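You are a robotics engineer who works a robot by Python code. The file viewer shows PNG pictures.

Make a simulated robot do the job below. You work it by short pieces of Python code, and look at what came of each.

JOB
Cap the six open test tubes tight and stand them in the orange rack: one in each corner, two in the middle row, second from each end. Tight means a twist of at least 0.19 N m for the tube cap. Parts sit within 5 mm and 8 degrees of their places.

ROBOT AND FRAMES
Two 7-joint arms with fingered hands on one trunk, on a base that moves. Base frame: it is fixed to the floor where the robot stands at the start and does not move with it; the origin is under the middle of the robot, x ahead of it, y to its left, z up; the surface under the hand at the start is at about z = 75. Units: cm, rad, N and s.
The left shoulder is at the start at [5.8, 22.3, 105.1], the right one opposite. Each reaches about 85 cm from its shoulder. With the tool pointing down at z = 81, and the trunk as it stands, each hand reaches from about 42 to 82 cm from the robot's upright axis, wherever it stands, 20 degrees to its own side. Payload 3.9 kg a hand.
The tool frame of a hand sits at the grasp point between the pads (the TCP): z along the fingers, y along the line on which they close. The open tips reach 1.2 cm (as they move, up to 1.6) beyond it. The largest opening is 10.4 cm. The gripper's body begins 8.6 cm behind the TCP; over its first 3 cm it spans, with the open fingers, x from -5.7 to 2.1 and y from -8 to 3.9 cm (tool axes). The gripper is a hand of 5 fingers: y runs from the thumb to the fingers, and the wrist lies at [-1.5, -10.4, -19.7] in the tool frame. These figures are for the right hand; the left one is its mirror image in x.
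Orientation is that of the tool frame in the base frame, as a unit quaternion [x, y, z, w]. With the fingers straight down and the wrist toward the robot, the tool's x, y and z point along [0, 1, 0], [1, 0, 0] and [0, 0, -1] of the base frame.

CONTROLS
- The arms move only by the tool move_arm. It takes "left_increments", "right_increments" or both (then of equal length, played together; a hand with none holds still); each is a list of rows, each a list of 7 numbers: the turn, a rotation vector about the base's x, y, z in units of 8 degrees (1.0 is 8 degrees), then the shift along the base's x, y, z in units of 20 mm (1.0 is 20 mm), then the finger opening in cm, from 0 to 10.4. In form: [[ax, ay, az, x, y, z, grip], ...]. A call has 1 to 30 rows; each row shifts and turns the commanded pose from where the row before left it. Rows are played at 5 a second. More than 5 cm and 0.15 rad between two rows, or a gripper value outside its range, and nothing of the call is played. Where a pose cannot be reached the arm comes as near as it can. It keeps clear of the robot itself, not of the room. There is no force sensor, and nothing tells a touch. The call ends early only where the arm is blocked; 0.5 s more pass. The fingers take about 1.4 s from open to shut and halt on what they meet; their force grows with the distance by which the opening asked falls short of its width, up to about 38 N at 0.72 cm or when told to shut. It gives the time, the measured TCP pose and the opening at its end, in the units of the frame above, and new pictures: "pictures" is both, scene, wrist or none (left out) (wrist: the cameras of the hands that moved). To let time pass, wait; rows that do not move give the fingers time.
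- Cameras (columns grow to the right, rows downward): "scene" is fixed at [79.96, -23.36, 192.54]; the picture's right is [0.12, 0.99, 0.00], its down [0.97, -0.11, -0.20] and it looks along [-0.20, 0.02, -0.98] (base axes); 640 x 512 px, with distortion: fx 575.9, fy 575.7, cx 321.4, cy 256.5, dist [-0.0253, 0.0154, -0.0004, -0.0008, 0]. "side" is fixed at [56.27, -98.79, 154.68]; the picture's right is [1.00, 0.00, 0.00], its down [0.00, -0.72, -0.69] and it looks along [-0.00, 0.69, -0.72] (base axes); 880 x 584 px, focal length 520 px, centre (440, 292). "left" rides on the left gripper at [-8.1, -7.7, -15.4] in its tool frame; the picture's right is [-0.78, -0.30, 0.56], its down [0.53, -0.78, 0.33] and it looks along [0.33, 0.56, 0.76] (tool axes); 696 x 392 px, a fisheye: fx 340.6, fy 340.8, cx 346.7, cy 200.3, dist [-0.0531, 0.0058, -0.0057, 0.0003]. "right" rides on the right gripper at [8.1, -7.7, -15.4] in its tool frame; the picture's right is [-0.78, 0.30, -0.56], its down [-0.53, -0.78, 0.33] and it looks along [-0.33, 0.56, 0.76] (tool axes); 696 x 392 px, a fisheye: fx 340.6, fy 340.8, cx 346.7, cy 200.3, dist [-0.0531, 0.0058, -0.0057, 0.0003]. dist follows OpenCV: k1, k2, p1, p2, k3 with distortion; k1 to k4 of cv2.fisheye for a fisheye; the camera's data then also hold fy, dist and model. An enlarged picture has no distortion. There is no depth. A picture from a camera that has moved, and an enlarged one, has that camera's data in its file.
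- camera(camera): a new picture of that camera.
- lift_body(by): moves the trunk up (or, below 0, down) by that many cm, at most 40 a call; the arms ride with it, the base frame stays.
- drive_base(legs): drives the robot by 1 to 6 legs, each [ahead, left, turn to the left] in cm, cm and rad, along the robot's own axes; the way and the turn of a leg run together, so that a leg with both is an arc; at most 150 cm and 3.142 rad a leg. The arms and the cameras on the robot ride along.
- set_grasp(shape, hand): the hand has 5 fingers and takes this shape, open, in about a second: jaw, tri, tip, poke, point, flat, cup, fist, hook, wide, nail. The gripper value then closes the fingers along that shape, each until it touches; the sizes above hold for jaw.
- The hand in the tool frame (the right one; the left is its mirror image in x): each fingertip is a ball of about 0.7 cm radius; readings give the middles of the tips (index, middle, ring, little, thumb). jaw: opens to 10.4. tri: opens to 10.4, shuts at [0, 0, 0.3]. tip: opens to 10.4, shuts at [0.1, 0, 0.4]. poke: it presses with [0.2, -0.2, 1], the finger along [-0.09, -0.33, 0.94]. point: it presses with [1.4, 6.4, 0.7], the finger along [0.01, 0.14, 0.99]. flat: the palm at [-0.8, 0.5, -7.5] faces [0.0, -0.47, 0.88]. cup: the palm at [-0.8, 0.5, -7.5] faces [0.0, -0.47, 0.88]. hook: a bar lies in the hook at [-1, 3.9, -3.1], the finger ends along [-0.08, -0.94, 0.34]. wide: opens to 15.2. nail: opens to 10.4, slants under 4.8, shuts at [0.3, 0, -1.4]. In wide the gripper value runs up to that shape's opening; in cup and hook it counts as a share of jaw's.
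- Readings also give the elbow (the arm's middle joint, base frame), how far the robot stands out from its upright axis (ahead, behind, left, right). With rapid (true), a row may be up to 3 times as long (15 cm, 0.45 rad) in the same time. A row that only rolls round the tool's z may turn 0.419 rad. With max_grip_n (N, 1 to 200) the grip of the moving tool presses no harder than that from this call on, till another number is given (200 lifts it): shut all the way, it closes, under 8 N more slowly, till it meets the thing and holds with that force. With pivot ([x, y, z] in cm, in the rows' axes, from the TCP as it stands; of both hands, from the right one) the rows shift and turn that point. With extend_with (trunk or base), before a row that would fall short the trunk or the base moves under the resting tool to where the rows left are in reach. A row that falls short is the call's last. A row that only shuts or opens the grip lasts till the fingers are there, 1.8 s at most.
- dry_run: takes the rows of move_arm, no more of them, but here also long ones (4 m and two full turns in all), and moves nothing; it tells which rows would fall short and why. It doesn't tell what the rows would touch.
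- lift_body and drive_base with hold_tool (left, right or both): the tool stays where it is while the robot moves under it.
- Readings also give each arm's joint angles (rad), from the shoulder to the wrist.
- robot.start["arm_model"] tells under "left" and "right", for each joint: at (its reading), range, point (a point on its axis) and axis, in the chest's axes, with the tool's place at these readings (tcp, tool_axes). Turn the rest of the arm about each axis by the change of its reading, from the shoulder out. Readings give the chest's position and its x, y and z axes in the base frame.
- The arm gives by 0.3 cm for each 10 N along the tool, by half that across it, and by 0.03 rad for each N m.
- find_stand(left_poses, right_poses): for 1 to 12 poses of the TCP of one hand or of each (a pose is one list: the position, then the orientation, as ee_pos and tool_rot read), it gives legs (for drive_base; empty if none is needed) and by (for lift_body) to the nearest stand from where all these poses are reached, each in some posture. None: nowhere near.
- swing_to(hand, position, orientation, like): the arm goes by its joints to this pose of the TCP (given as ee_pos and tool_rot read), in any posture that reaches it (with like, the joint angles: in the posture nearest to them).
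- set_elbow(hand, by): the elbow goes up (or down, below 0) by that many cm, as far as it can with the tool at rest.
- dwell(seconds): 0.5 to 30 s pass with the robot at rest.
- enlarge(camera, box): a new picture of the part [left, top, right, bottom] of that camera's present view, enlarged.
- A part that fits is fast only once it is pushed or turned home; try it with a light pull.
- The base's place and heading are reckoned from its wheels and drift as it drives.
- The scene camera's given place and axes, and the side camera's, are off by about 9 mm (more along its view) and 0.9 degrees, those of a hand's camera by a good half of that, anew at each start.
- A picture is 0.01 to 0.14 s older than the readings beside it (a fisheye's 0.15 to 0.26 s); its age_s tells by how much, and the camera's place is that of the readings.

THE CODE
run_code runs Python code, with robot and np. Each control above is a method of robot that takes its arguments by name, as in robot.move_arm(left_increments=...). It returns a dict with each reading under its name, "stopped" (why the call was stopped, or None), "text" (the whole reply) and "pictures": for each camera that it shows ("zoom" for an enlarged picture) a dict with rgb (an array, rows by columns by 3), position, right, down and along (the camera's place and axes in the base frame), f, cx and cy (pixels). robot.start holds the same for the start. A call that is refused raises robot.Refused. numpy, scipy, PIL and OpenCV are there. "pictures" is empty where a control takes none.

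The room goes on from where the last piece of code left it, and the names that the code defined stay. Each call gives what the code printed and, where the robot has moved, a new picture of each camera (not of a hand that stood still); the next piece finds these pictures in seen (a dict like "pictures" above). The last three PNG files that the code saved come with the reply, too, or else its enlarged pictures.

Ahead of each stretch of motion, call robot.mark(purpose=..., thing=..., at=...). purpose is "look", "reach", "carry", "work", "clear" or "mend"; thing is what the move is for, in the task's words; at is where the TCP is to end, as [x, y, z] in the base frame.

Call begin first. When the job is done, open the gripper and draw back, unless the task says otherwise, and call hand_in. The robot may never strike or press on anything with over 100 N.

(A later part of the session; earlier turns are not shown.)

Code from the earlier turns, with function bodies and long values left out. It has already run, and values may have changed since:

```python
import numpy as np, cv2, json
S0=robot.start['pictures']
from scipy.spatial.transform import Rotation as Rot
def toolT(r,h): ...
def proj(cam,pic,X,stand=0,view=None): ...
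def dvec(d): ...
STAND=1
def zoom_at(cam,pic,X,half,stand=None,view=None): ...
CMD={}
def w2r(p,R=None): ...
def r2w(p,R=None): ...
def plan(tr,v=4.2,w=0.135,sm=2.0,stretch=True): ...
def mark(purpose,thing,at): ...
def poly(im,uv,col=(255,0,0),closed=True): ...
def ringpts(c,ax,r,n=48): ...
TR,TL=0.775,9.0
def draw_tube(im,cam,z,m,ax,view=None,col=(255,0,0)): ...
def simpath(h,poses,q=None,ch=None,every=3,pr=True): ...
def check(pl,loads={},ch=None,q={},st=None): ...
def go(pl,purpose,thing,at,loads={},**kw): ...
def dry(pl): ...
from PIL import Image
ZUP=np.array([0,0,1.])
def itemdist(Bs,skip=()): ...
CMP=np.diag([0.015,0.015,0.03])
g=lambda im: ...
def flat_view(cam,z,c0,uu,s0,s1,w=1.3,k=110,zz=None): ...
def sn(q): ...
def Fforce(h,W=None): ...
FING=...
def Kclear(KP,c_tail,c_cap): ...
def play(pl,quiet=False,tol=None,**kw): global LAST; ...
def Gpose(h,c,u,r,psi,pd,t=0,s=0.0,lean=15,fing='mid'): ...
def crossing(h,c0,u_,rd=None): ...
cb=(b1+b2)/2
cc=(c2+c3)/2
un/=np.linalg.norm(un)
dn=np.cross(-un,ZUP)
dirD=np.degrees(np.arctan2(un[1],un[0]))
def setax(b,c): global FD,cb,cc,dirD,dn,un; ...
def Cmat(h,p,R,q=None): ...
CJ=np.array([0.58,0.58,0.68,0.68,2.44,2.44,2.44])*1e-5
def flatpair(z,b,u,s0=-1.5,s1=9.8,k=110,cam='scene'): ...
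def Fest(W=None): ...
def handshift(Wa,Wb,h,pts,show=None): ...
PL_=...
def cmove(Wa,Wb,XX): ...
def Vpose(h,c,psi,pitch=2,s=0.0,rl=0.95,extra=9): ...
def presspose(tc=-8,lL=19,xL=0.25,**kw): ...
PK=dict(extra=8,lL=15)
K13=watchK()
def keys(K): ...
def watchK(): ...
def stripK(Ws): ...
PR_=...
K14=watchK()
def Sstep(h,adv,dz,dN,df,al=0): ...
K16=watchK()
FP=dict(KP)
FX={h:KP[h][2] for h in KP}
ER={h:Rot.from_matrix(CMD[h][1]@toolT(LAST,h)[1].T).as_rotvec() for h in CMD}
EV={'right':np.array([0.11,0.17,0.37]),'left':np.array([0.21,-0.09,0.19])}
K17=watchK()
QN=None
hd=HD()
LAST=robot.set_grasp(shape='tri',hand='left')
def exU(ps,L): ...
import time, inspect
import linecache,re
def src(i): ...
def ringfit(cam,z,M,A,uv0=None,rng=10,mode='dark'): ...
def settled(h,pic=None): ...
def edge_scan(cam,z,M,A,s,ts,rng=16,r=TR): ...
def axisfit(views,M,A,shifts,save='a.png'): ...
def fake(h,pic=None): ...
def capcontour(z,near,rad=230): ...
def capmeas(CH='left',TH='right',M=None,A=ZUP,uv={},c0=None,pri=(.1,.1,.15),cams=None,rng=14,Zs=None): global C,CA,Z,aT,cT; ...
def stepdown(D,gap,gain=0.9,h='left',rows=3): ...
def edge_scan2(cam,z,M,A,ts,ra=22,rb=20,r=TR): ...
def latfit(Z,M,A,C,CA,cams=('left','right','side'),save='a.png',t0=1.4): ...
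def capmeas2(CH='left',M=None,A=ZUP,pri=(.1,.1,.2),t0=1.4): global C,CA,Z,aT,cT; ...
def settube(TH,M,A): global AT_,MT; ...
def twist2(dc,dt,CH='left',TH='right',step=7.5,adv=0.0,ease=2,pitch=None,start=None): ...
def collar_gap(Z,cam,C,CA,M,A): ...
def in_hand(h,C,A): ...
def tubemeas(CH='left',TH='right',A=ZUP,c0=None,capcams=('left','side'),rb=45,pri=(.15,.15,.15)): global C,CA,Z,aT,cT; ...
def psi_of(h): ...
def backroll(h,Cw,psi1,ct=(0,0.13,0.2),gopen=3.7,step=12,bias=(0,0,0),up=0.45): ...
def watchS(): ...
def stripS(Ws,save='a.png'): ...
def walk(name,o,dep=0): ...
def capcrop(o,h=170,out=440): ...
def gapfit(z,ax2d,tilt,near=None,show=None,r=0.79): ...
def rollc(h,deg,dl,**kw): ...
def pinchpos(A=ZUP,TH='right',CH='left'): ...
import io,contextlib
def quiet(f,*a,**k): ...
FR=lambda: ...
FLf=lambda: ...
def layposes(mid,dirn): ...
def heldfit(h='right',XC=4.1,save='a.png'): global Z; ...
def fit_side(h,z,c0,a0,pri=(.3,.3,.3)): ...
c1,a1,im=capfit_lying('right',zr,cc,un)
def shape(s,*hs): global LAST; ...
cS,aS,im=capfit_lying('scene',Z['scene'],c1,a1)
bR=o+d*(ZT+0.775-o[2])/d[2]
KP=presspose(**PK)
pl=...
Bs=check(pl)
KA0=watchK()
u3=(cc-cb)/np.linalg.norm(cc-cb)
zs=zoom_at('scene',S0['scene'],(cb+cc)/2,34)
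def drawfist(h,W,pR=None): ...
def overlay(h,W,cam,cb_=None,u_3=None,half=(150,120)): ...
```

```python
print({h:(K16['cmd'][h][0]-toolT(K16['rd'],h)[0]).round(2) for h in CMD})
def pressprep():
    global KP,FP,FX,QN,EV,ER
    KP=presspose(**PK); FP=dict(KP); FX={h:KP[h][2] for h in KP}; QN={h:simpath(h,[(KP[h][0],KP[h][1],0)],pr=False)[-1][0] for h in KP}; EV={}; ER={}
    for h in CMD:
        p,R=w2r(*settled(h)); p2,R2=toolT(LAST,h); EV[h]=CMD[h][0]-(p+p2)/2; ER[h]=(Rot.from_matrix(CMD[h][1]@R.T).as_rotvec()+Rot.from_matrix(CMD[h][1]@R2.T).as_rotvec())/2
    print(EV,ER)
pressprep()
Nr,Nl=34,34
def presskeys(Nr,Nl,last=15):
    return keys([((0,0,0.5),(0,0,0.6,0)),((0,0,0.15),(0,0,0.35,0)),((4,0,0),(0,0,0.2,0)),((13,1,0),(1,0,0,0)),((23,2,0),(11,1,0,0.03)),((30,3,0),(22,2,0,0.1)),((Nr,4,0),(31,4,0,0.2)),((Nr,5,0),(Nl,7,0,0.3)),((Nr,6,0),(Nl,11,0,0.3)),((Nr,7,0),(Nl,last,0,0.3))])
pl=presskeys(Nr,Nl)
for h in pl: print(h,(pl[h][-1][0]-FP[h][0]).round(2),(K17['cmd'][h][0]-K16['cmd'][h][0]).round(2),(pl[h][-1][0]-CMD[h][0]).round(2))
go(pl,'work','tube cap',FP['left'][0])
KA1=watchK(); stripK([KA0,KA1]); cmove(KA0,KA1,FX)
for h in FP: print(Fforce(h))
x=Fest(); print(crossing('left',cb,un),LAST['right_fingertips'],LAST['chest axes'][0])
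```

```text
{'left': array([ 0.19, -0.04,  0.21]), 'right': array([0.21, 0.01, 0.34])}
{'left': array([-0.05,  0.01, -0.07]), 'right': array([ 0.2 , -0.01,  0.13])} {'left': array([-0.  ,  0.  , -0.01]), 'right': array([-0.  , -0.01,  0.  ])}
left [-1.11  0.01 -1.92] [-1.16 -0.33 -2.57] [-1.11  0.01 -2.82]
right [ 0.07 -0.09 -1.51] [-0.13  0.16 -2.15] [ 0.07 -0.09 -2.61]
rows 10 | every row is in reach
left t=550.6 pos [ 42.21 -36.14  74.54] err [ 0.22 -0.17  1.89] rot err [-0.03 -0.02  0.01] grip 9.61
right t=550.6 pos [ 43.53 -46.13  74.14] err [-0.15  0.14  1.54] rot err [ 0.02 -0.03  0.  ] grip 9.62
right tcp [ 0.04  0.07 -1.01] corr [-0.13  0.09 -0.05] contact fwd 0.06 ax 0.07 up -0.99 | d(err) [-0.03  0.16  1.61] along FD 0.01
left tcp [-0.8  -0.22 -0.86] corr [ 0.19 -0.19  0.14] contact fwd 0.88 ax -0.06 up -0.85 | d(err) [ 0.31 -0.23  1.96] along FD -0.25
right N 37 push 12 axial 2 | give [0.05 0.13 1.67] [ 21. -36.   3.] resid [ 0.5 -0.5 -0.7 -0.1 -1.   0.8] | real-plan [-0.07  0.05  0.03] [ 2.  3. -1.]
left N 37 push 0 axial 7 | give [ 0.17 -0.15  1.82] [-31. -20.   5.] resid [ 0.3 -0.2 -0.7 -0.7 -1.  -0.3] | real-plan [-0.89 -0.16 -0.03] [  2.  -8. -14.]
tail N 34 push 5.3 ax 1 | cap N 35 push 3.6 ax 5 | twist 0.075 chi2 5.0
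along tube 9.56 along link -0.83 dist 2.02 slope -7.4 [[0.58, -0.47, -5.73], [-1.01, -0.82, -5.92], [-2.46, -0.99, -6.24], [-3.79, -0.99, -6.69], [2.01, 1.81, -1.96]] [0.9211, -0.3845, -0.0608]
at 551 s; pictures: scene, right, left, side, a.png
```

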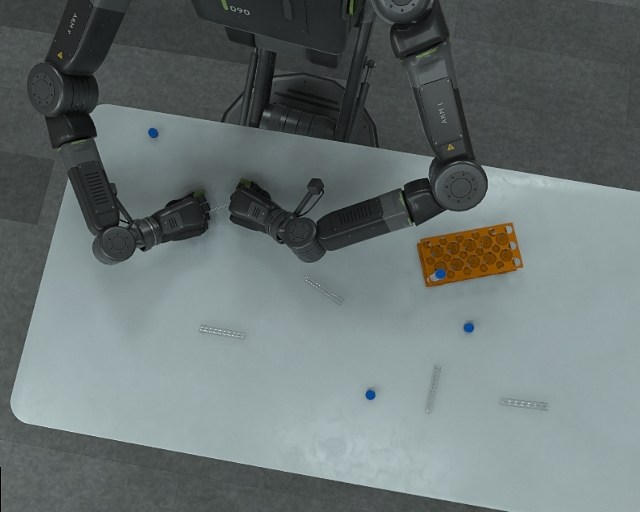

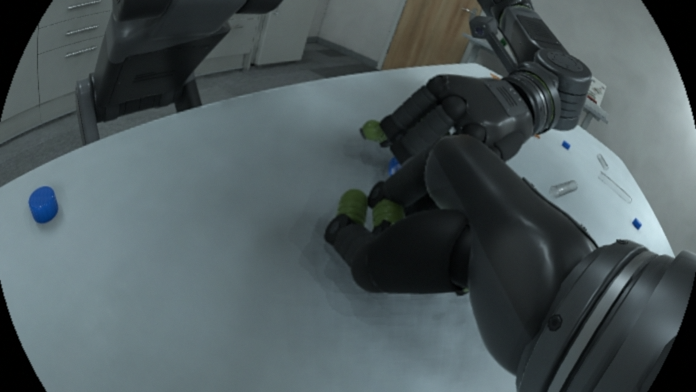

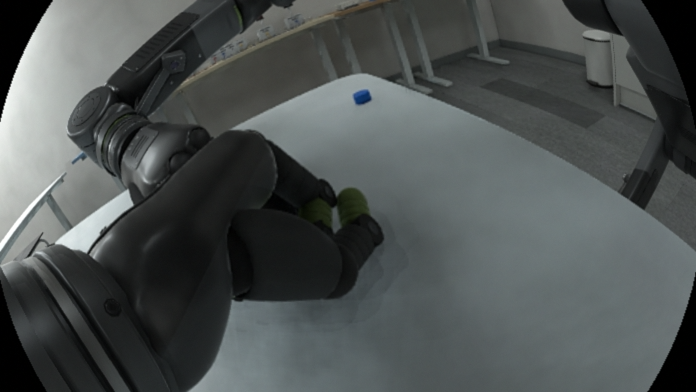

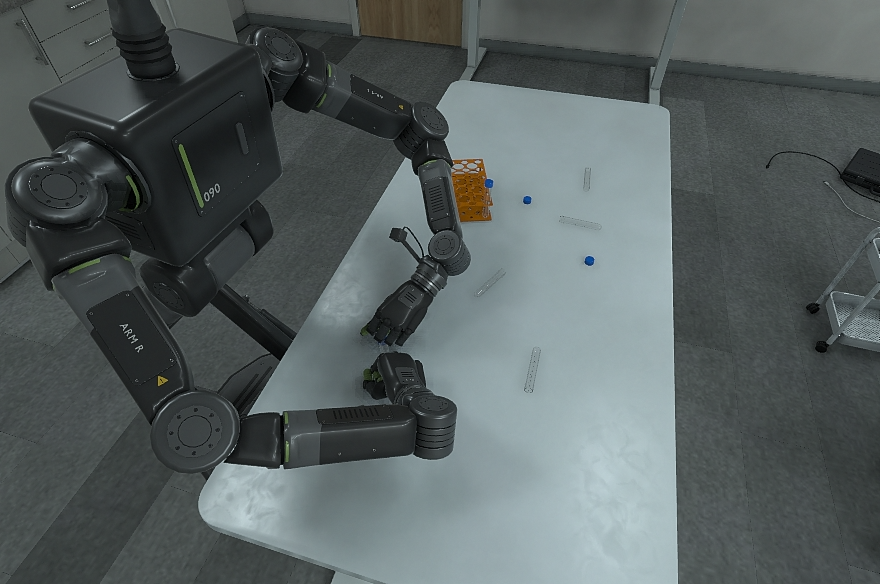

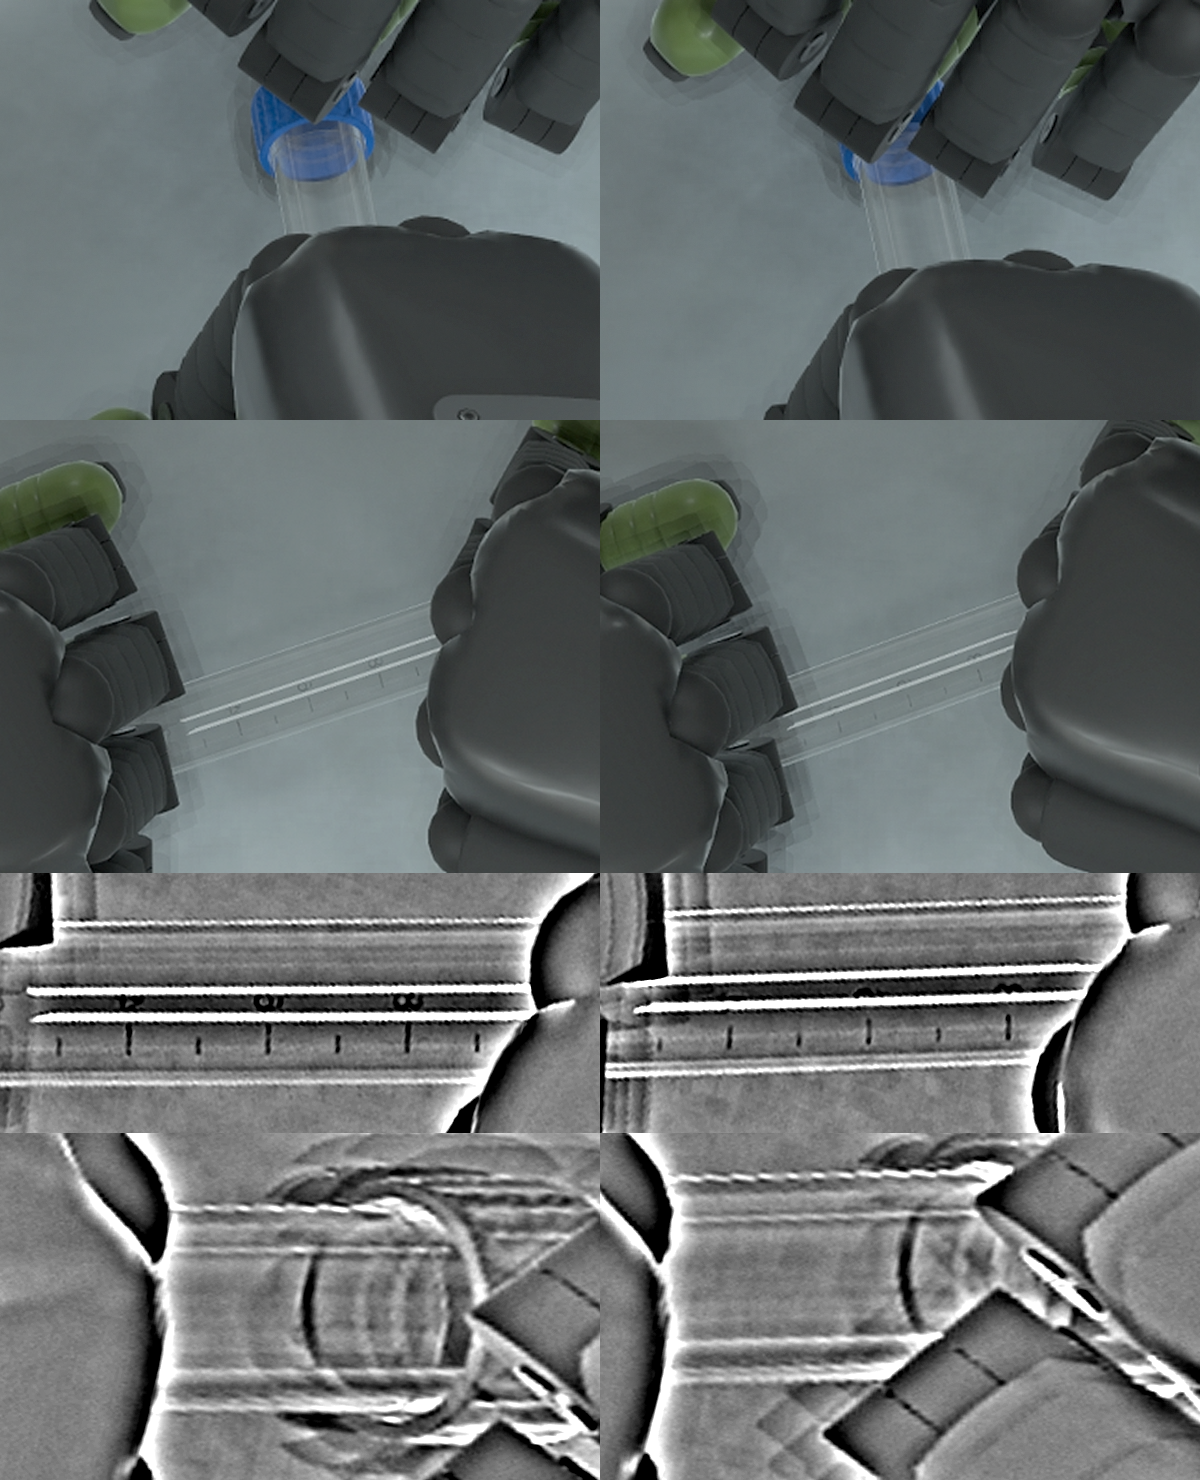

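```python
print(KA0['rd']['left_fingertips'],'\n',KA1['rd']['left_fingertips'],'\n',K17['rd']['left_fingertips'])
def tubeline(W,s0=2.4,s1=6.0,k=150):
    """lateral place of the tube (from its two highlights) and of the scale ticks, scene camera"""
    f=flat_view('scene',W['scene'],cb,un,s0,s1,w=1.6,k=k).astype(float); y=1.6-np.arange(f.shape[0])/k; ss=s0+np.arange(f.shape[1])/k; best=None
    for sl in np.arange(-0.06,0.16,0.002):
        sh=(sl*(ss-4.2)*k); pr=np.mean([np.interp(np.arange(len(y))-d,np.arange(len(y)),f[:,j]) for j,d in list(enumerate(sh))[::6]],0); v=np.sum(np.diff(pr)**2)
        if best is None or v>best[0]: best=(v,sl,pr)
    v,sl,pr=best; m=pr>215; i=np.where(m)[0]; gr=[x for x in np.split(i,np.where(np.diff(i)>2)[0]+1) if len(x)>4]; gr.sort(key=lambda x:-pr[x].sum()); hl=sorted([y[x].mean() for x in gr[:2]])
    return sl,hl
def rollstate(W,ref):
    sl,hl=tubeline(W); s0,h0=tubeline(ref); d=np.mean(hl)-np.mean(h0); ds=sl-s0; print('tail moved %.2f cap moved %.2f (%.0f deg)'%(d-ds*4.2,d+ds*4.6,np.degrees((d+ds*4.6)/0.98)),'highlights',np.round(hl,2)); return d-ds*4.2,d+ds*4.6
tm,cm=rollstate(KA1,KA0)
def cross2(W,ref):
    tm,cm=rollstate(W,ref); b=cb+dn*tm; c=cc+dn*cm; print(crossing('left',w2r(b),(c-b)/np.linalg.norm(c-b),W['rd']))
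cross2(KA1,KA0); print('hover',crossing('left',w2r(cb),(cc-cb)/np.linalg.norm(cc-cb),KA0['rd']))
```

```text
[[-0.55, -0.44, -5.76], [0.99, -0.71, -5.67], [2.46, -1.02, -6.2], [3.68, -1.04, -6.6], [-2.01, 1.87, -1.98]] 
 [[-0.55, -0.44, -5.76], [0.9, -0.67, -5.97], [2.46, -1.02, -6.2], [3.68, -1.04, -6.6], [-2.01, 1.87, -1.98]] 
 [[-0.65, -0.5, -5.84], [0.86, -0.85, -5.97], [2.52, -1.01, -6.39], [3.68, -0.97, -6.67], [-1.91, 1.79, -2.03]]
tail moved 0.06 cap moved 0.28 (17 deg) highlights [0.03 0.3 ]
tail moved 0.06 cap moved 0.28 (17 deg) highlights [0.03 0.3 ]
along tube 9.02 along link -0.10 dist 1.88 slope -8.5
hover along tube 8.32 along link 0.68 dist 2.98 slope -9.4
at 551 s; pictures: none, as the robot has not moved
```

```python
T_=np.linspace(0,1,5); Tn=np.minimum(1,T_*2)
pl={'left':[Sstep('left',0.6*t,-0.04*t,0*n,6*t) for t,n in zip(T_,Tn)],'right':[Sstep('right',0.08*t,0.09*n,2*n,3*t) for t,n in zip(T_,Tn)]}
mark('work','tube cap',FP['left'][0]); play(pl)
def report(Wa,Wb,ref):
    stripK([Wa,Wb]); cmove(Wa,Wb,FX)
    for h in FP: print(Fforce(h))
    Fest(); cross2(Wb,ref)
KA2=watchK(); report(KA1,KA2,KA0)
```

```text
left t=552.0 pos [ 41.87 -36.36  74.61] err [ 0.47 -0.25  1.92] rot err [-0.03 -0.02  0.02] grip 9.61
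right t=552.0 pos [ 43.55 -46.12  74.09] err [-0.21  0.13  1.58] rot err [ 0.02 -0.04  0.  ] grip 9.62
right tcp [ 0.05 -0.1  -0.03] corr [ 0.03 -0.11  0.02] contact fwd 0.02 ax -0.11 up -0.01 | d(err) [-0.03 -0.12  0.06] along FD -0.05
left tcp [-0.41 -0.06  0.01] corr [-0.07  0.16 -0.06] contact fwd 0.41 ax 0.03 up 0.01 | d(err) [ 0.18  0.07 -0.03] along FD -0.19
right N 40 push 15 axial 2 | give [-0.01  0.12  1.71] [ 21. -45.   5.] resid [ 0.3 -0.5 -0.1  0.3  0.   0.7] | real-plan [-0.05  0.06 -0.02] [ 1. -4.  0.]
left N 36 push 6 axial 5 | give [ 0.41 -0.24  1.85] [-28. -19.  16.] resid [ 0.8  0.3 -0.9 -0.5 -1.6 -1.2] | real-plan [-1.23 -0.38  0.04] [  6.  -9. -10.]
tail N 38 push 10.5 ax 1 | cap N 34 push 8.0 ax 2 | twist 0.157 chi2 5.2
tail moved 0.03 cap moved 0.52 (30 deg) highlights [0.12 0.4 ]
along tube 9.02 along link -0.29 dist 1.93 slope -8.1
at 552 s; pictures: scene, left, side, a.png
```

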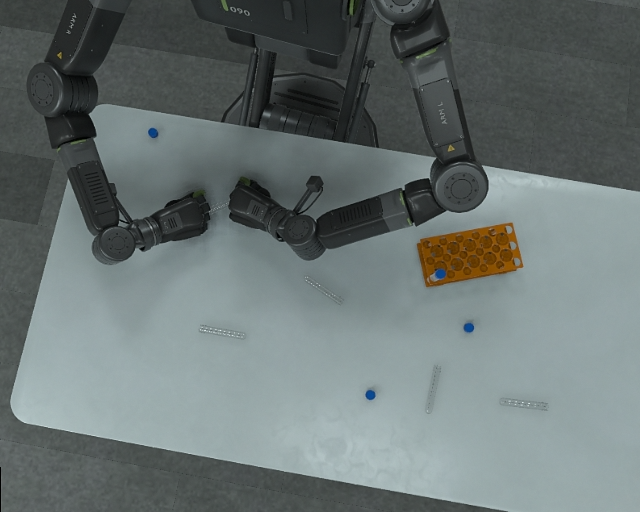

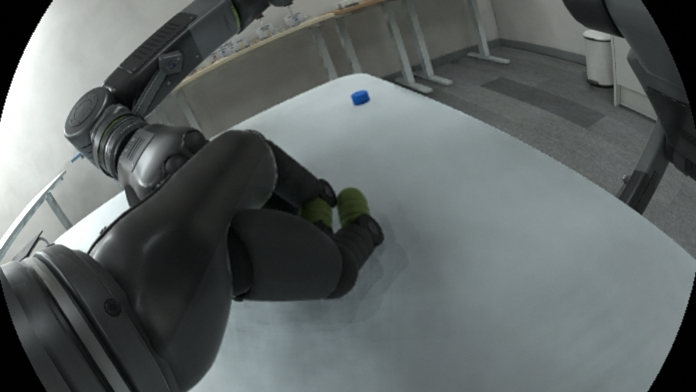

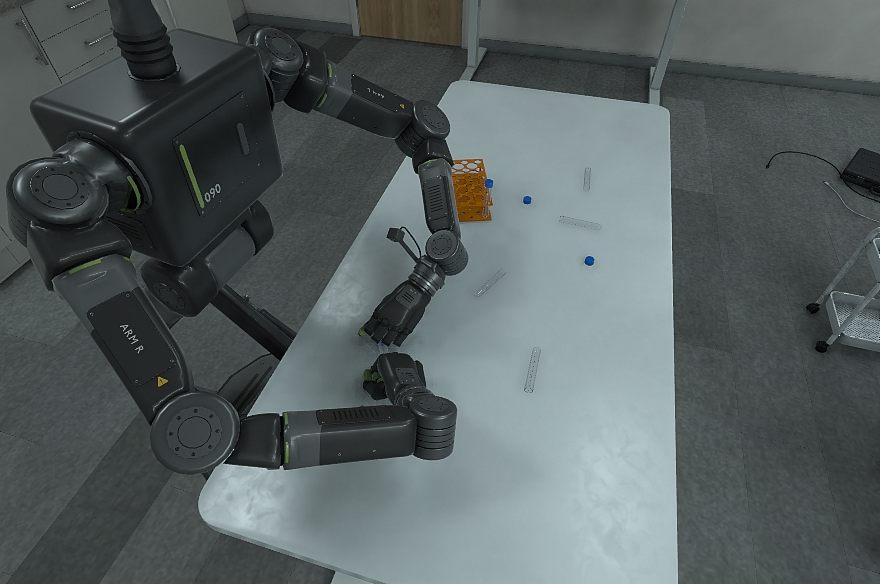

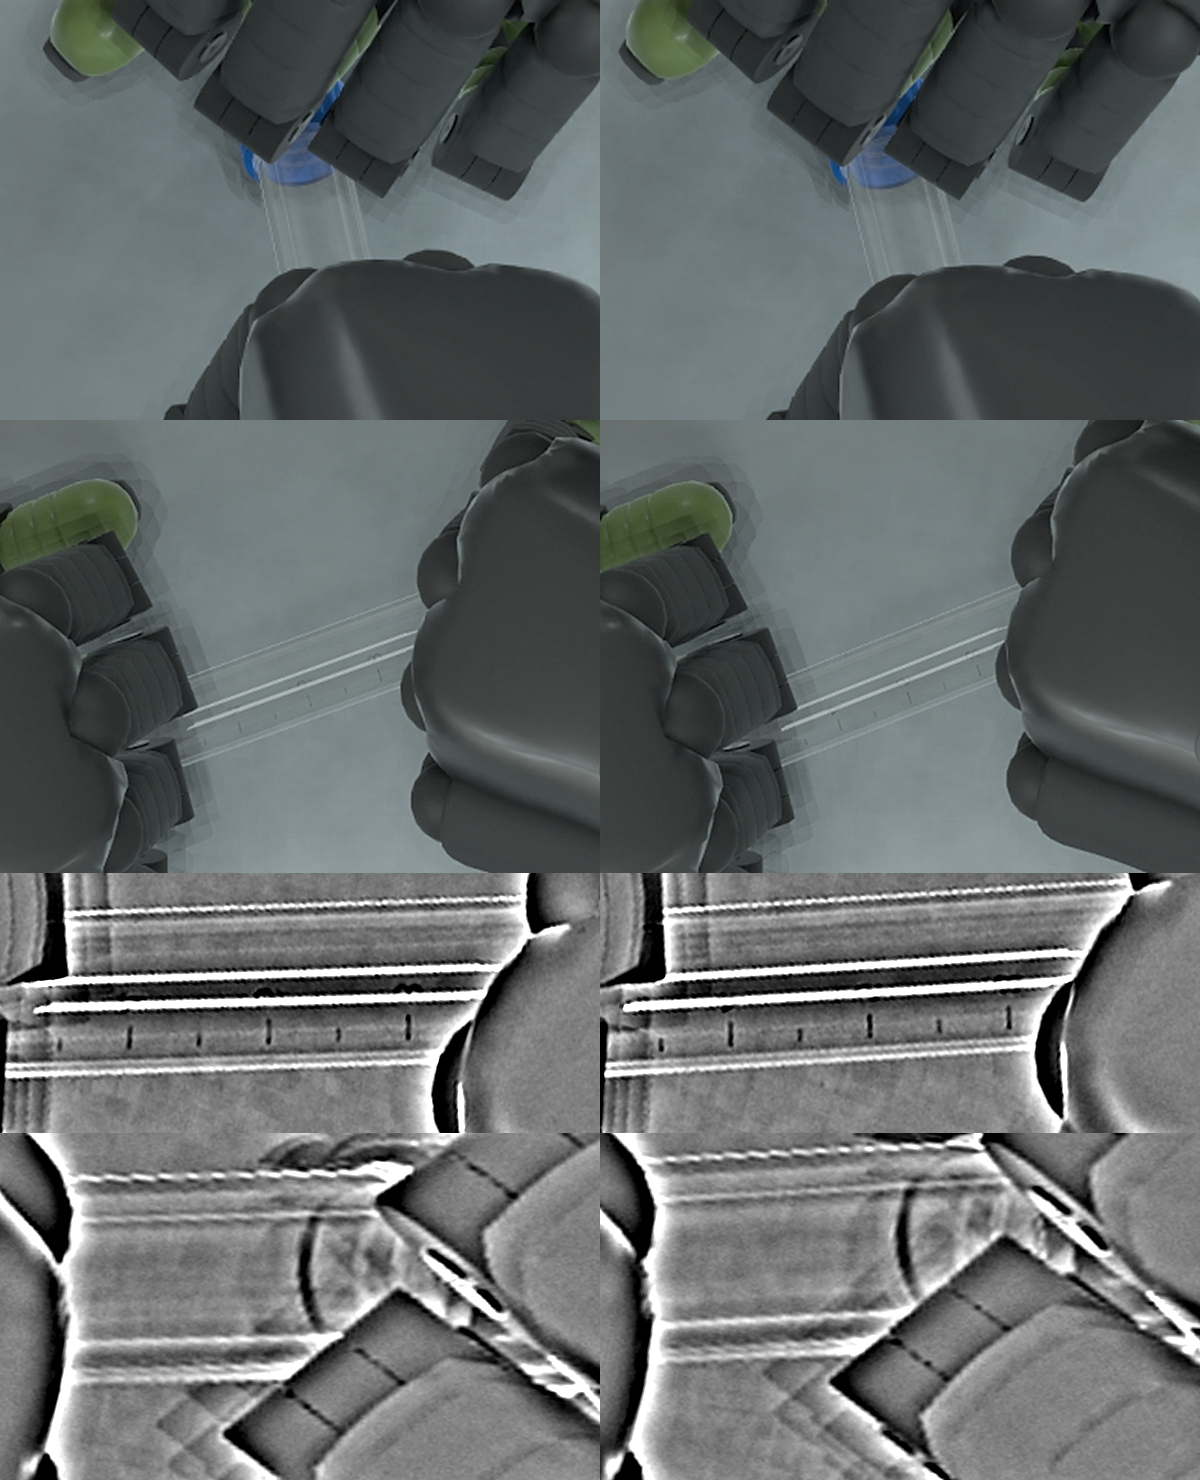

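```python
print(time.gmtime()[3:5])
pl={'left':[Sstep('left',0.6*t,-0.04*t,0*n,6*t) for t,n in zip(T_,Tn)],'right':[Sstep('right',0.05*t,0.0*n,0*n,2*t) for t,n in zip(T_,Tn)]}
mark('work','tube cap',FP['left'][0]); play(pl)
KA3=watchK(); report(KA2,KA3,KA0)
```

```text
(11, 0)
left t=553.3 pos [ 41.3  -36.32  74.68] err [ 0.48 -0.08  1.95] rot err [-0.03 -0.02  0.02] grip 9.61
right t=553.3 pos [ 43.7  -46.16  74.13] err [-0.1   0.08  1.62] rot err [ 0.03 -0.04  0.01] grip 9.62
right tcp [ 0.04 -0.   -0.02] corr [-0.11  0.04 -0.06] contact fwd 0.04 ax -0.01 up -0.02 | d(err) [-0.01 -0.01 -0.02] along FD -0.01
left tcp [-0.56 -0.06  0.01] corr [ 0.01 -0.1  -0.06] contact fwd 0.59 ax 0.04 up 0.02 | d(err) [ 0.03  0.07 -0.03] along FD -0.04
right N 41 push 13 axial 2 | give [0.1  0.07 1.75] [ 23. -43.   8.] resid [ 0.  -0.  -0.1 -0.1 -0.2  0.1] | real-plan [0.1  0.02 0.02] [ 4. -2.  2.]
left N 36 push 5 axial 8 | give [ 0.43 -0.07  1.88] [-27. -24.  13.] resid [ 0.3 -0.4 -1.4 -0.9 -1.8 -0.2] | real-plan [-1.8  -0.34  0.11] [  8. -15. -20.]
tail N 38 push 9.7 ax 0 | cap N 34 push 7.6 ax 5 | twist 0.147 chi2 7.0
tail moved -0.04 cap moved 0.87 (51 deg) highlights [0.25 0.54]
along tube 9.35 along link -0.53 dist 1.99 slope -7.2
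at 553 s; pictures: scene, left, side, a.png
```

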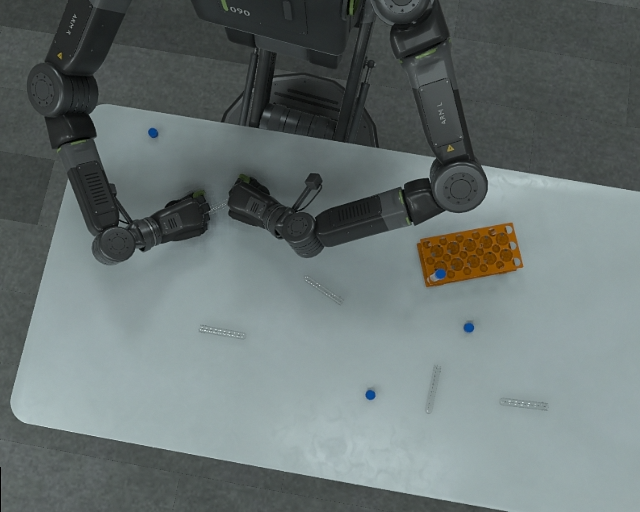

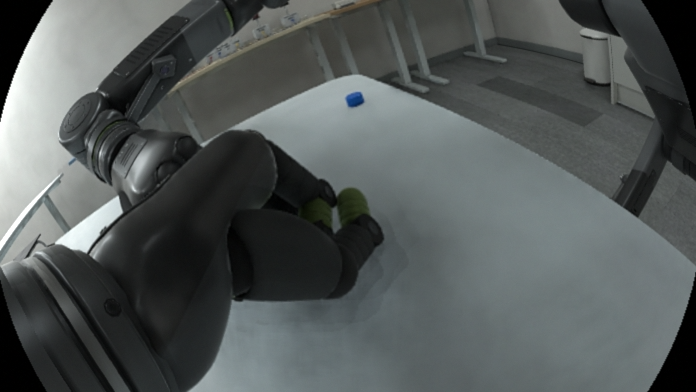

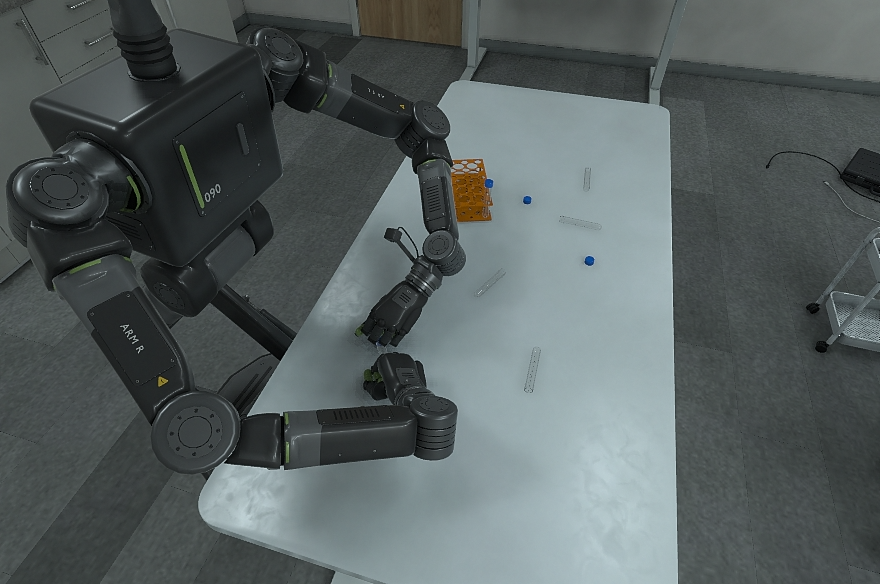

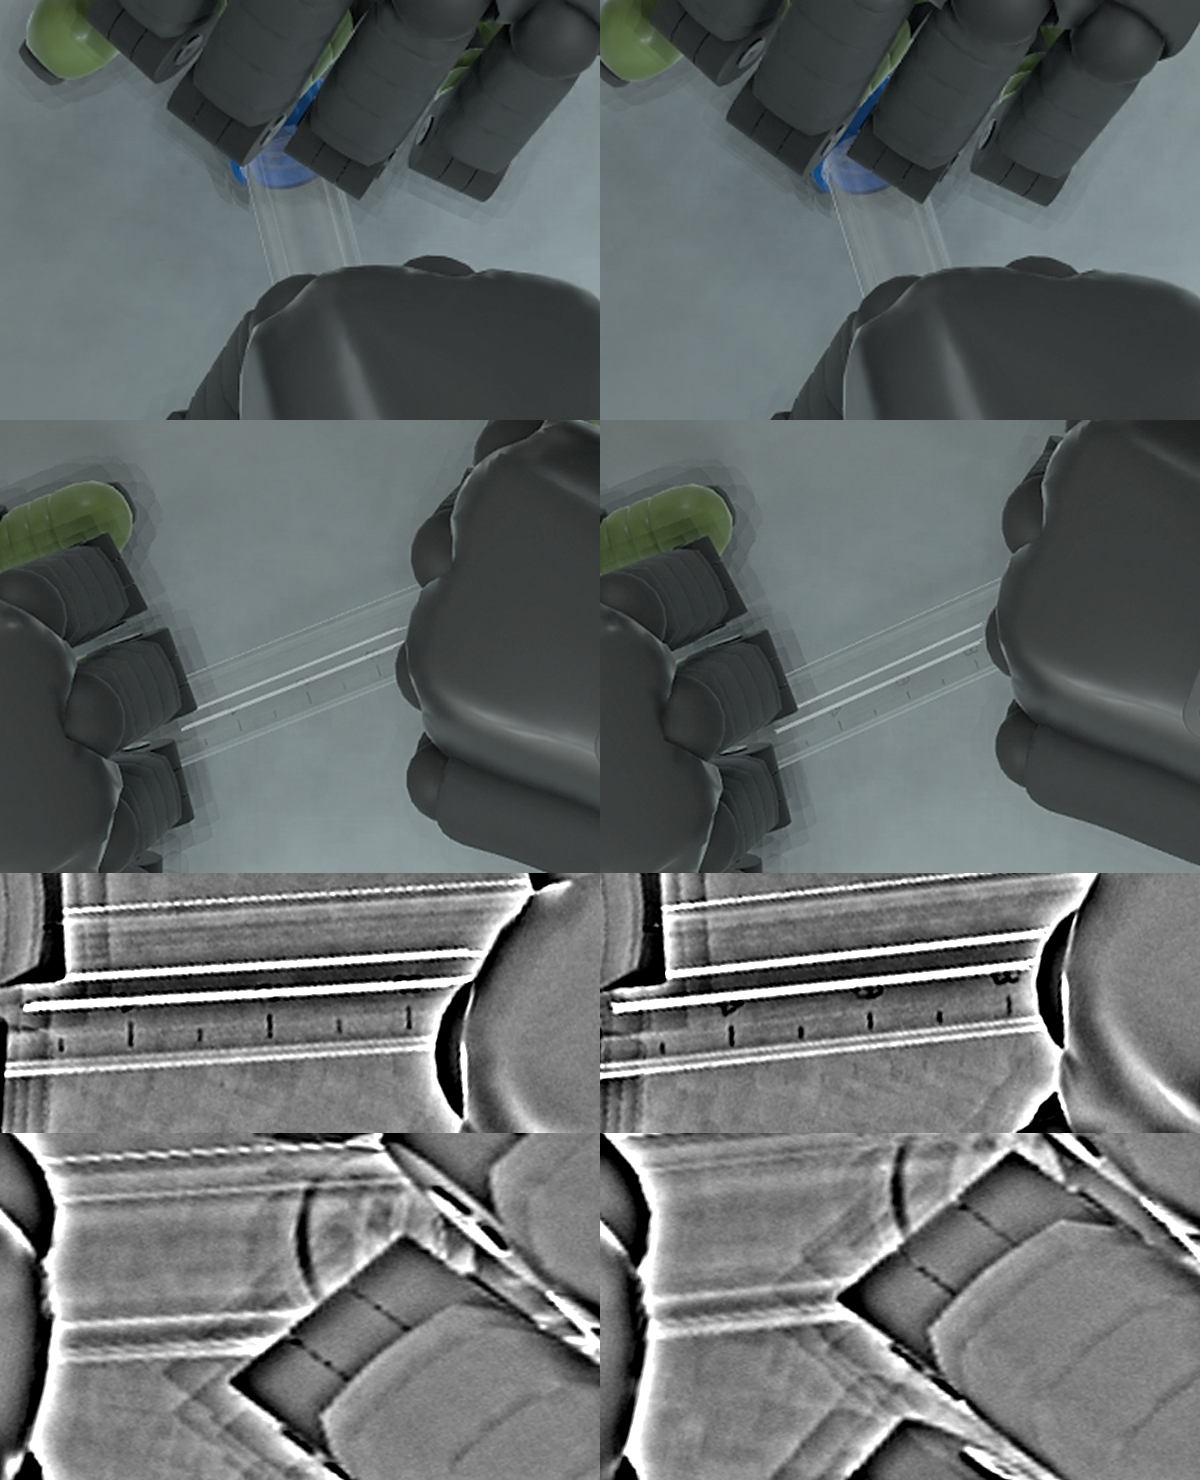

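```python
print('CJ',CJ,'CMP',np.diag(CMP))
def derr(Wa,Wb,h):
    with contextlib.redirect_stdout(io.StringIO()): d_=handshift(Wa,Wb,h,PR_ if h=='right' else PL_)
    pa,Ra=toolT(Wa['rd'],h); pb,Rb=toolT(Wb['rd'],h); e=d_-(Wb['cmd'][h][0]-Wa['cmd'][h][0])
    er=Rot.from_matrix(Rb@Wb['cmd'][h][1].T).as_rotvec()-Rot.from_matrix(Ra@Wa['cmd'][h][1].T).as_rotvec(); return e,er
def forces(seq,u,XX):
    d_=np.cross(-u,ZUP); out={}
    for h in('right','left'):
        e=sum(derr(a,b,h)[0] for a,b in zip(seq[:-1],seq[1:])); er=sum(derr(a,b,h)[1] for a,b in zip(seq[:-1],seq[1:])); p,R=toolT(seq[-1]['rd'],h); Cm=Cmat(h,p,R,q=seq[-1]['rd'][h+'_joint angles']); fd=-d_ if h=='right' else d_
        G=np.stack([Cm@np.r_[F,np.cross(XX[h]-p,F)] for F in(ZUP,-fd,u)],1); w=np.r_[[1/0.06]*3,[1/0.007]*3]; x=np.linalg.lstsq(G*w[:,None],np.r_[e,er]*w,rcond=None)[0]
        print(h,'give along push %.2f axial %.2f up %.2f'%(-e@fd,e@u,e[2]),'-> N %.1f push %.1f ax %.1f'%tuple(x),'| per N',np.round([-G[:3,0]@fd,G[2,0]],4),'per push',np.round([-G[:3,1]@fd,G[2,1]],4),'resid',((G@x-np.r_[e,er])*w).round(1))
uD=dvec(hd+136.8); XD={'right':np.array([51.26,-45.23,75.8]),'left':np.array([47.71,-37.47,77.19])}
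print('K17'); forces([K16,K17],uD,XD); print('K14'); forces([K13,K14],uD,XD)
for n in(2,3,4): print('KA',n-1); forces([KA0,KA1,KA2,KA3][:n],un,FX)
for W_ in(K16,K17,KA0,KA1,KA2,KA3): print(W_['rd']['chest position'],np.array(W_['rd']['chest axes'])[2])
```

```text
CJ [0. 0. 0. 0. 0. 0. 0.] CMP [0.01 0.01 0.03]
K17
right give along push -0.12 axial 0.03 up 1.69 -> N 41.6 push 12.3 ax 4.8 | per N [-0.01  0.04] per push [ 0.04 -0.01] resid [-0.  -0.   0.2 -0.5  0.8  0.2]
left give along push 0.79 axial -0.45 up 1.89 -> N 38.3 push 12.9 ax 5.1 | per N [0.   0.05] per push [0.05 0.  ] resid [-0.1  0.   0.2  0.5  0.8  0.5]
K14
right give along push -0.29 axial -0.01 up 1.89 -> N 43.9 push 9.3 ax 3.4 | per N [-0.01  0.05] per push [ 0.04 -0.01] resid [ 0.1 -0.1 -0.2 -0.1 -0.8  0.4]
left give along push 0.23 axial -0.21 up 1.72 -> N 36.1 push 3.0 ax 8.7 | per N [0.   0.05] per push [0.05 0.  ] resid [ 0.   0.   0.  -0.1  0.2 -0.2]
KA 1
right give along push -0.01 axial 0.17 up 1.61 -> N 38.5 push 14.7 ax 4.4 | per N [-0.02  0.05] per push [ 0.04 -0.01] resid [ 0.2 -0.3 -0.2  0.4 -0.5  1.1]
left give along push 0.25 axial -0.29 up 1.96 -> N 41.6 push 1.3 ax 6.6 | per N [0.01 0.05] per push [0.05 0.  ] resid [ 0.  -0.2 -0.3 -1.  -1.2  0.2]
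KA 2
right give along push 0.04 axial 0.05 up 1.67 -> N 40.4 push 16.8 ax 1.9 | per N [-0.02  0.05] per push [ 0.04 -0.01] resid [ 0.  -0.1  0.   0.5  0.5  0.4]
left give along push 0.44 axial -0.26 up 1.93 -> N 41.2 push 5.2 ax 8.2 | per N [0.01 0.05] per push [0.05 0.  ] resid [ 0.2 -0.1 -0.5 -1.  -1.9 -0.5]
KA 3
right give along push 0.05 axial 0.04 up 1.65 -> N 40.2 push 17.1 ax 1.8 | per N [-0.02  0.05] per push [ 0.04 -0.01] resid [-0.  -0.   0.1  0.2  0.5  0.1]
left give along push 0.49 axial -0.19 up 1.90 -> N 40.8 push 5.8 ax 9.9 | per N [0.01 0.05] per push [0.05 0.  ] resid [ 0.  -0.3 -0.7 -1.3 -2.2  0.4]
[13.3, -24.06, 114.15] [ 0.06 -0.03  1.  ]
[12.55, -23.68, 114.18] [ 0.06 -0.02  1.  ]
[13.16, -24.1, 114.1] [ 0.06 -0.03  1.  ]
[12.55, -23.73, 114.15] [ 0.06 -0.02  1.  ]
[12.59, -23.83, 114.1] [ 0.06 -0.02  1.  ]
[12.6, -23.84, 114.1] [ 0.06 -0.02  1.  ]
at 553 s; pictures: none, as the robot has not moved
```

```python
def realpose(h,seq):
    p,R=toolT(seq[-1]['rd'],h); e=sum(derr(a,b,h)[0] for a,b in zip(seq[:-1],seq[1:])); return seq[-1]['cmd'][h][0]+e-EV[h],R
pReal={h:realpose(h,[KA0,KA1,KA2,KA3]) for h in CMD}; print({h:(pReal[h][0]-FP[h][0]).round(2) for h in CMD})
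AX0=(cb.copy(),cc.copy()); cbN=cb+dn*0.0; ccN=cb+(cc+dn*0.82-cb)/np.linalg.norm(cc+dn*0.82-cb)*np.linalg.norm(cc-cb); dn0=dn.copy()
setax(cbN,ccN)
def presspose(tc=-8,lL=19,xL=0.25,lead=0,**kw):
    return {'right':Vpose('right',cb,dirD+lead,**kw),'left':Gpose('left',cc-un*xL+ZUP*0.22,un,0.98,dirD+137,dn,t=tc,s=0.6,lean=lL)}
KP=presspose(tc=-6,xL=0.35,lead=1.5,**PK); FP=dict(KP); FX={h:KP[h][2] for h in KP}; QN={h:simpath(h,[(KP[h][0],KP[h][1],0)],pr=False)[-1][0] for h in KP}; print(QN)
p0,R0=CMD['left']; pa,Ra=pReal['left']; pa=pa+EV['left']
K=keys([((30,4,0),(0,0,0.6,0)),((30,4,0),(0,0,0.35,0)),((31,4,0),(0,0,0.2,0)),((32,5,0),(1,0,0,0)),((33,6,0),(11,1,0,0.03)),((34,7,0),(22,2,0,0.1)),((35,8,0),(31,4,0,0.2)),((35.5,9,0),(34,8,0,0.3)),((36,10,0),(34,13,0,0.3)),((36,10,0),(34,18,0,0.3))])
def mix(a,b,t): return (a[0]+(b[0]-a[0])*t,Rot.from_rotvec(Rot.from_matrix(b[1]@a[1].T).as_rotvec()*t).as_matrix()@a[1],0.0)
L0=(p0-dn0*0.25+ZUP*0.1,R0,0.0); L1=(pa+ZUP*0.15,Ra,0.0)
left=[K['left'][0],L0,mix(L0,L1,0.5),L1,(pa+ZUP*0.6,Ra,0.0),mix((pa+ZUP*0.7,Ra),K['left'][1],0.6)]+K['left'][1:]
right=[K['right'][0]]+[mix(K['right'][0],K['right'][1],t) for t in(0.1,0.3,0.5,0.7,0.9)]+K['right'][1:]
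right=[(p+ZUP*z,R,g_) for (p,R,g_),z in zip(right,[0,0.08,0.15,0.12,0.07,0.03]+[0]*20)]
pl={'left':left,'right':right}
for h in pl: print(h); print(np.array([x[0]-CMD[h][0] for x in pl[h]]).T.round(2))
d_=dry(pl)
```

```text
{'left': array([-1.71, -0.35,  0.13]), 'right': array([-0.06, -0.03, -0.08])}
tail [ 46.6  -45.77] cap [ 43.88 -37.44] len 8.77 dir 108.1
{'right': array([ 0.99,  0.36, -1.26,  1.  ,  2.03, -1.74, -1.55]), 'left': array([ 0.92,  0.68, -1.49,  1.69,  2.14, -0.71, -1.08])}
left
[[ 0.    0.24  0.38  0.52  0.52  1.1   1.5   1.5   1.5   1.5   1.38  1.24  1.04  0.77  0.5   0.23]
 [ 0.    0.05 -0.01 -0.08 -0.08 -0.15 -0.2  -0.2  -0.21 -0.2  -0.13 -0.09 -0.1  -0.19 -0.23 -0.27]
 [ 0.    0.1   1.07  2.05  2.5   2.41  2.28  2.03  1.88  1.63  1.11  0.54  0.07 -0.09 -0.11 -0.12]]
right
[[ 0.   -0.01 -0.04 -0.07 -0.1  -0.13 -0.15 -0.15 -0.16 -0.13 -0.09 -0.05 -0.01  0.02  0.04  0.03]
 [ 0.   -0.04 -0.11 -0.18 -0.26 -0.33 -0.37 -0.37 -0.37 -0.36 -0.36 -0.36 -0.35 -0.34 -0.32 -0.32]
 [ 0.    0.11  0.24  0.27  0.28  0.3   0.3   0.3   0.25  0.21  0.16  0.11  0.06  0.05  0.05  0.06]]
rows 15 | every row is in reach
at 553 s; pictures: scene, side
```

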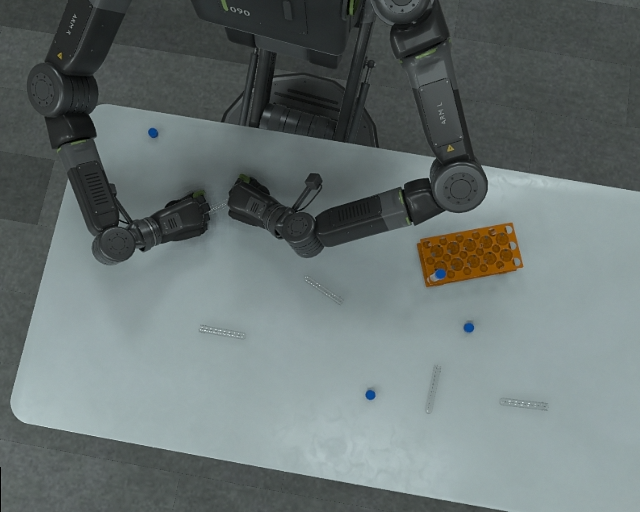

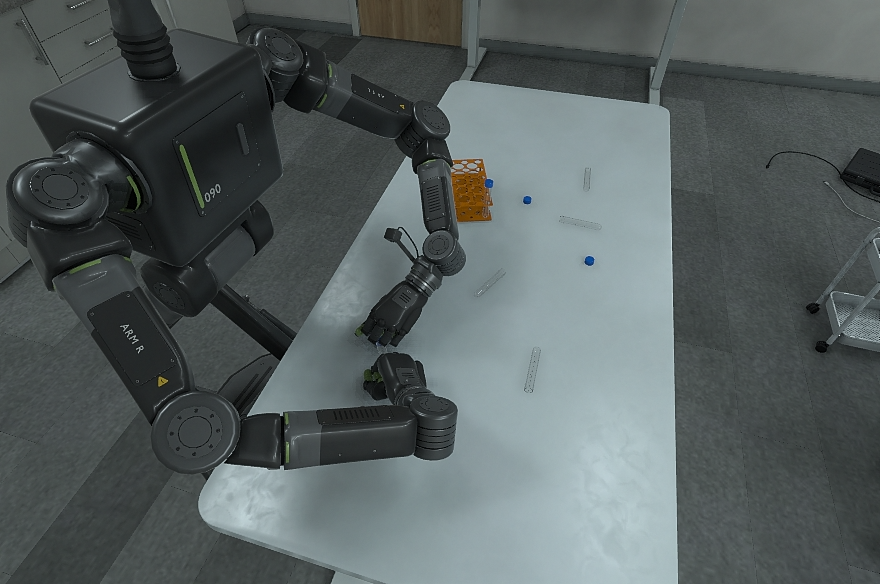

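```python
R1=K['right'][1]
pl={'left':[K['left'][0],mix(K['left'][0],L0,0.6),L0,L0,mix(L0,L1,0.5),L1,(pa+ZUP*0.6,Ra,0.0),mix((pa+ZUP*0.7,Ra),K['left'][1],0.6),K['left'][1]],
    'right':[K['right'][0]]+[(p+ZUP*z,R,0.0) for (p,R,_),z in zip([mix(K['right'][0],R1,t) for t in(0.2,0.6,1.0)],(0.1,0.08,0))]+[R1]*5}
mark('work','tube cap',FP['left'][0]); play(pl)
KB0=watchK(); u3=(cc-cb)/np.linalg.norm(cc-cb); zs=zoom_at('scene',S0['scene'],(cb+cc)/2,34)
Image.fromarray(np.vstack([flatpair(zs,cb,u3),flatpair(zoom_at('side',S0['side'],(cb+cc)/2,26),cb,u3,cam='side')])).save('b.png')
stripK([KA3,KB0]); print(Fforce('right')); print(tubeline(KA3),tubeline(KB0))
for h in CMD: print(h,derr(KA3,KB0,h)[0], 'EV now',CMD[h][0]-(w2r(*settled(h))[0]+toolT(LAST,h)[0])/2)
```

```text
left t=556.0 pos [ 42.05 -36.31  75.01] err [-0.27  0.13  0.  ] rot err [0. 0. 0.] grip 9.61
right t=556.0 pos [ 43.71 -46.44  73.98] err [0.06 0.17 1.18] rot err [ 0.02 -0.03 -0.  ] grip 9.62
right N 28 push 2 axial 0 | give [0.25 0.16 1.3 ] [ 14. -31.  -3.] resid [ 0.6 -0.7 -0.3  1.   0.4  1.2] | real-plan [ 0.04  0.09 -0.13] [-6.  1. -6.]
(np.float64(0.01600000000000007), [np.float64(-0.14333333333333326), np.float64(0.14666666666666675)]) (np.float64(0.024000000000000077), [np.float64(-0.14666666666666658), np.float64(0.1300000000000001)])
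left [-0.77  0.19 -1.83] EV now [ 0.27 -0.14 -0.02]
right [ 0.3   0.1  -0.28] EV now [-0.07 -0.12 -1.25]
at 556 s; pictures: scene, right, left, side, b.png, a.png
```

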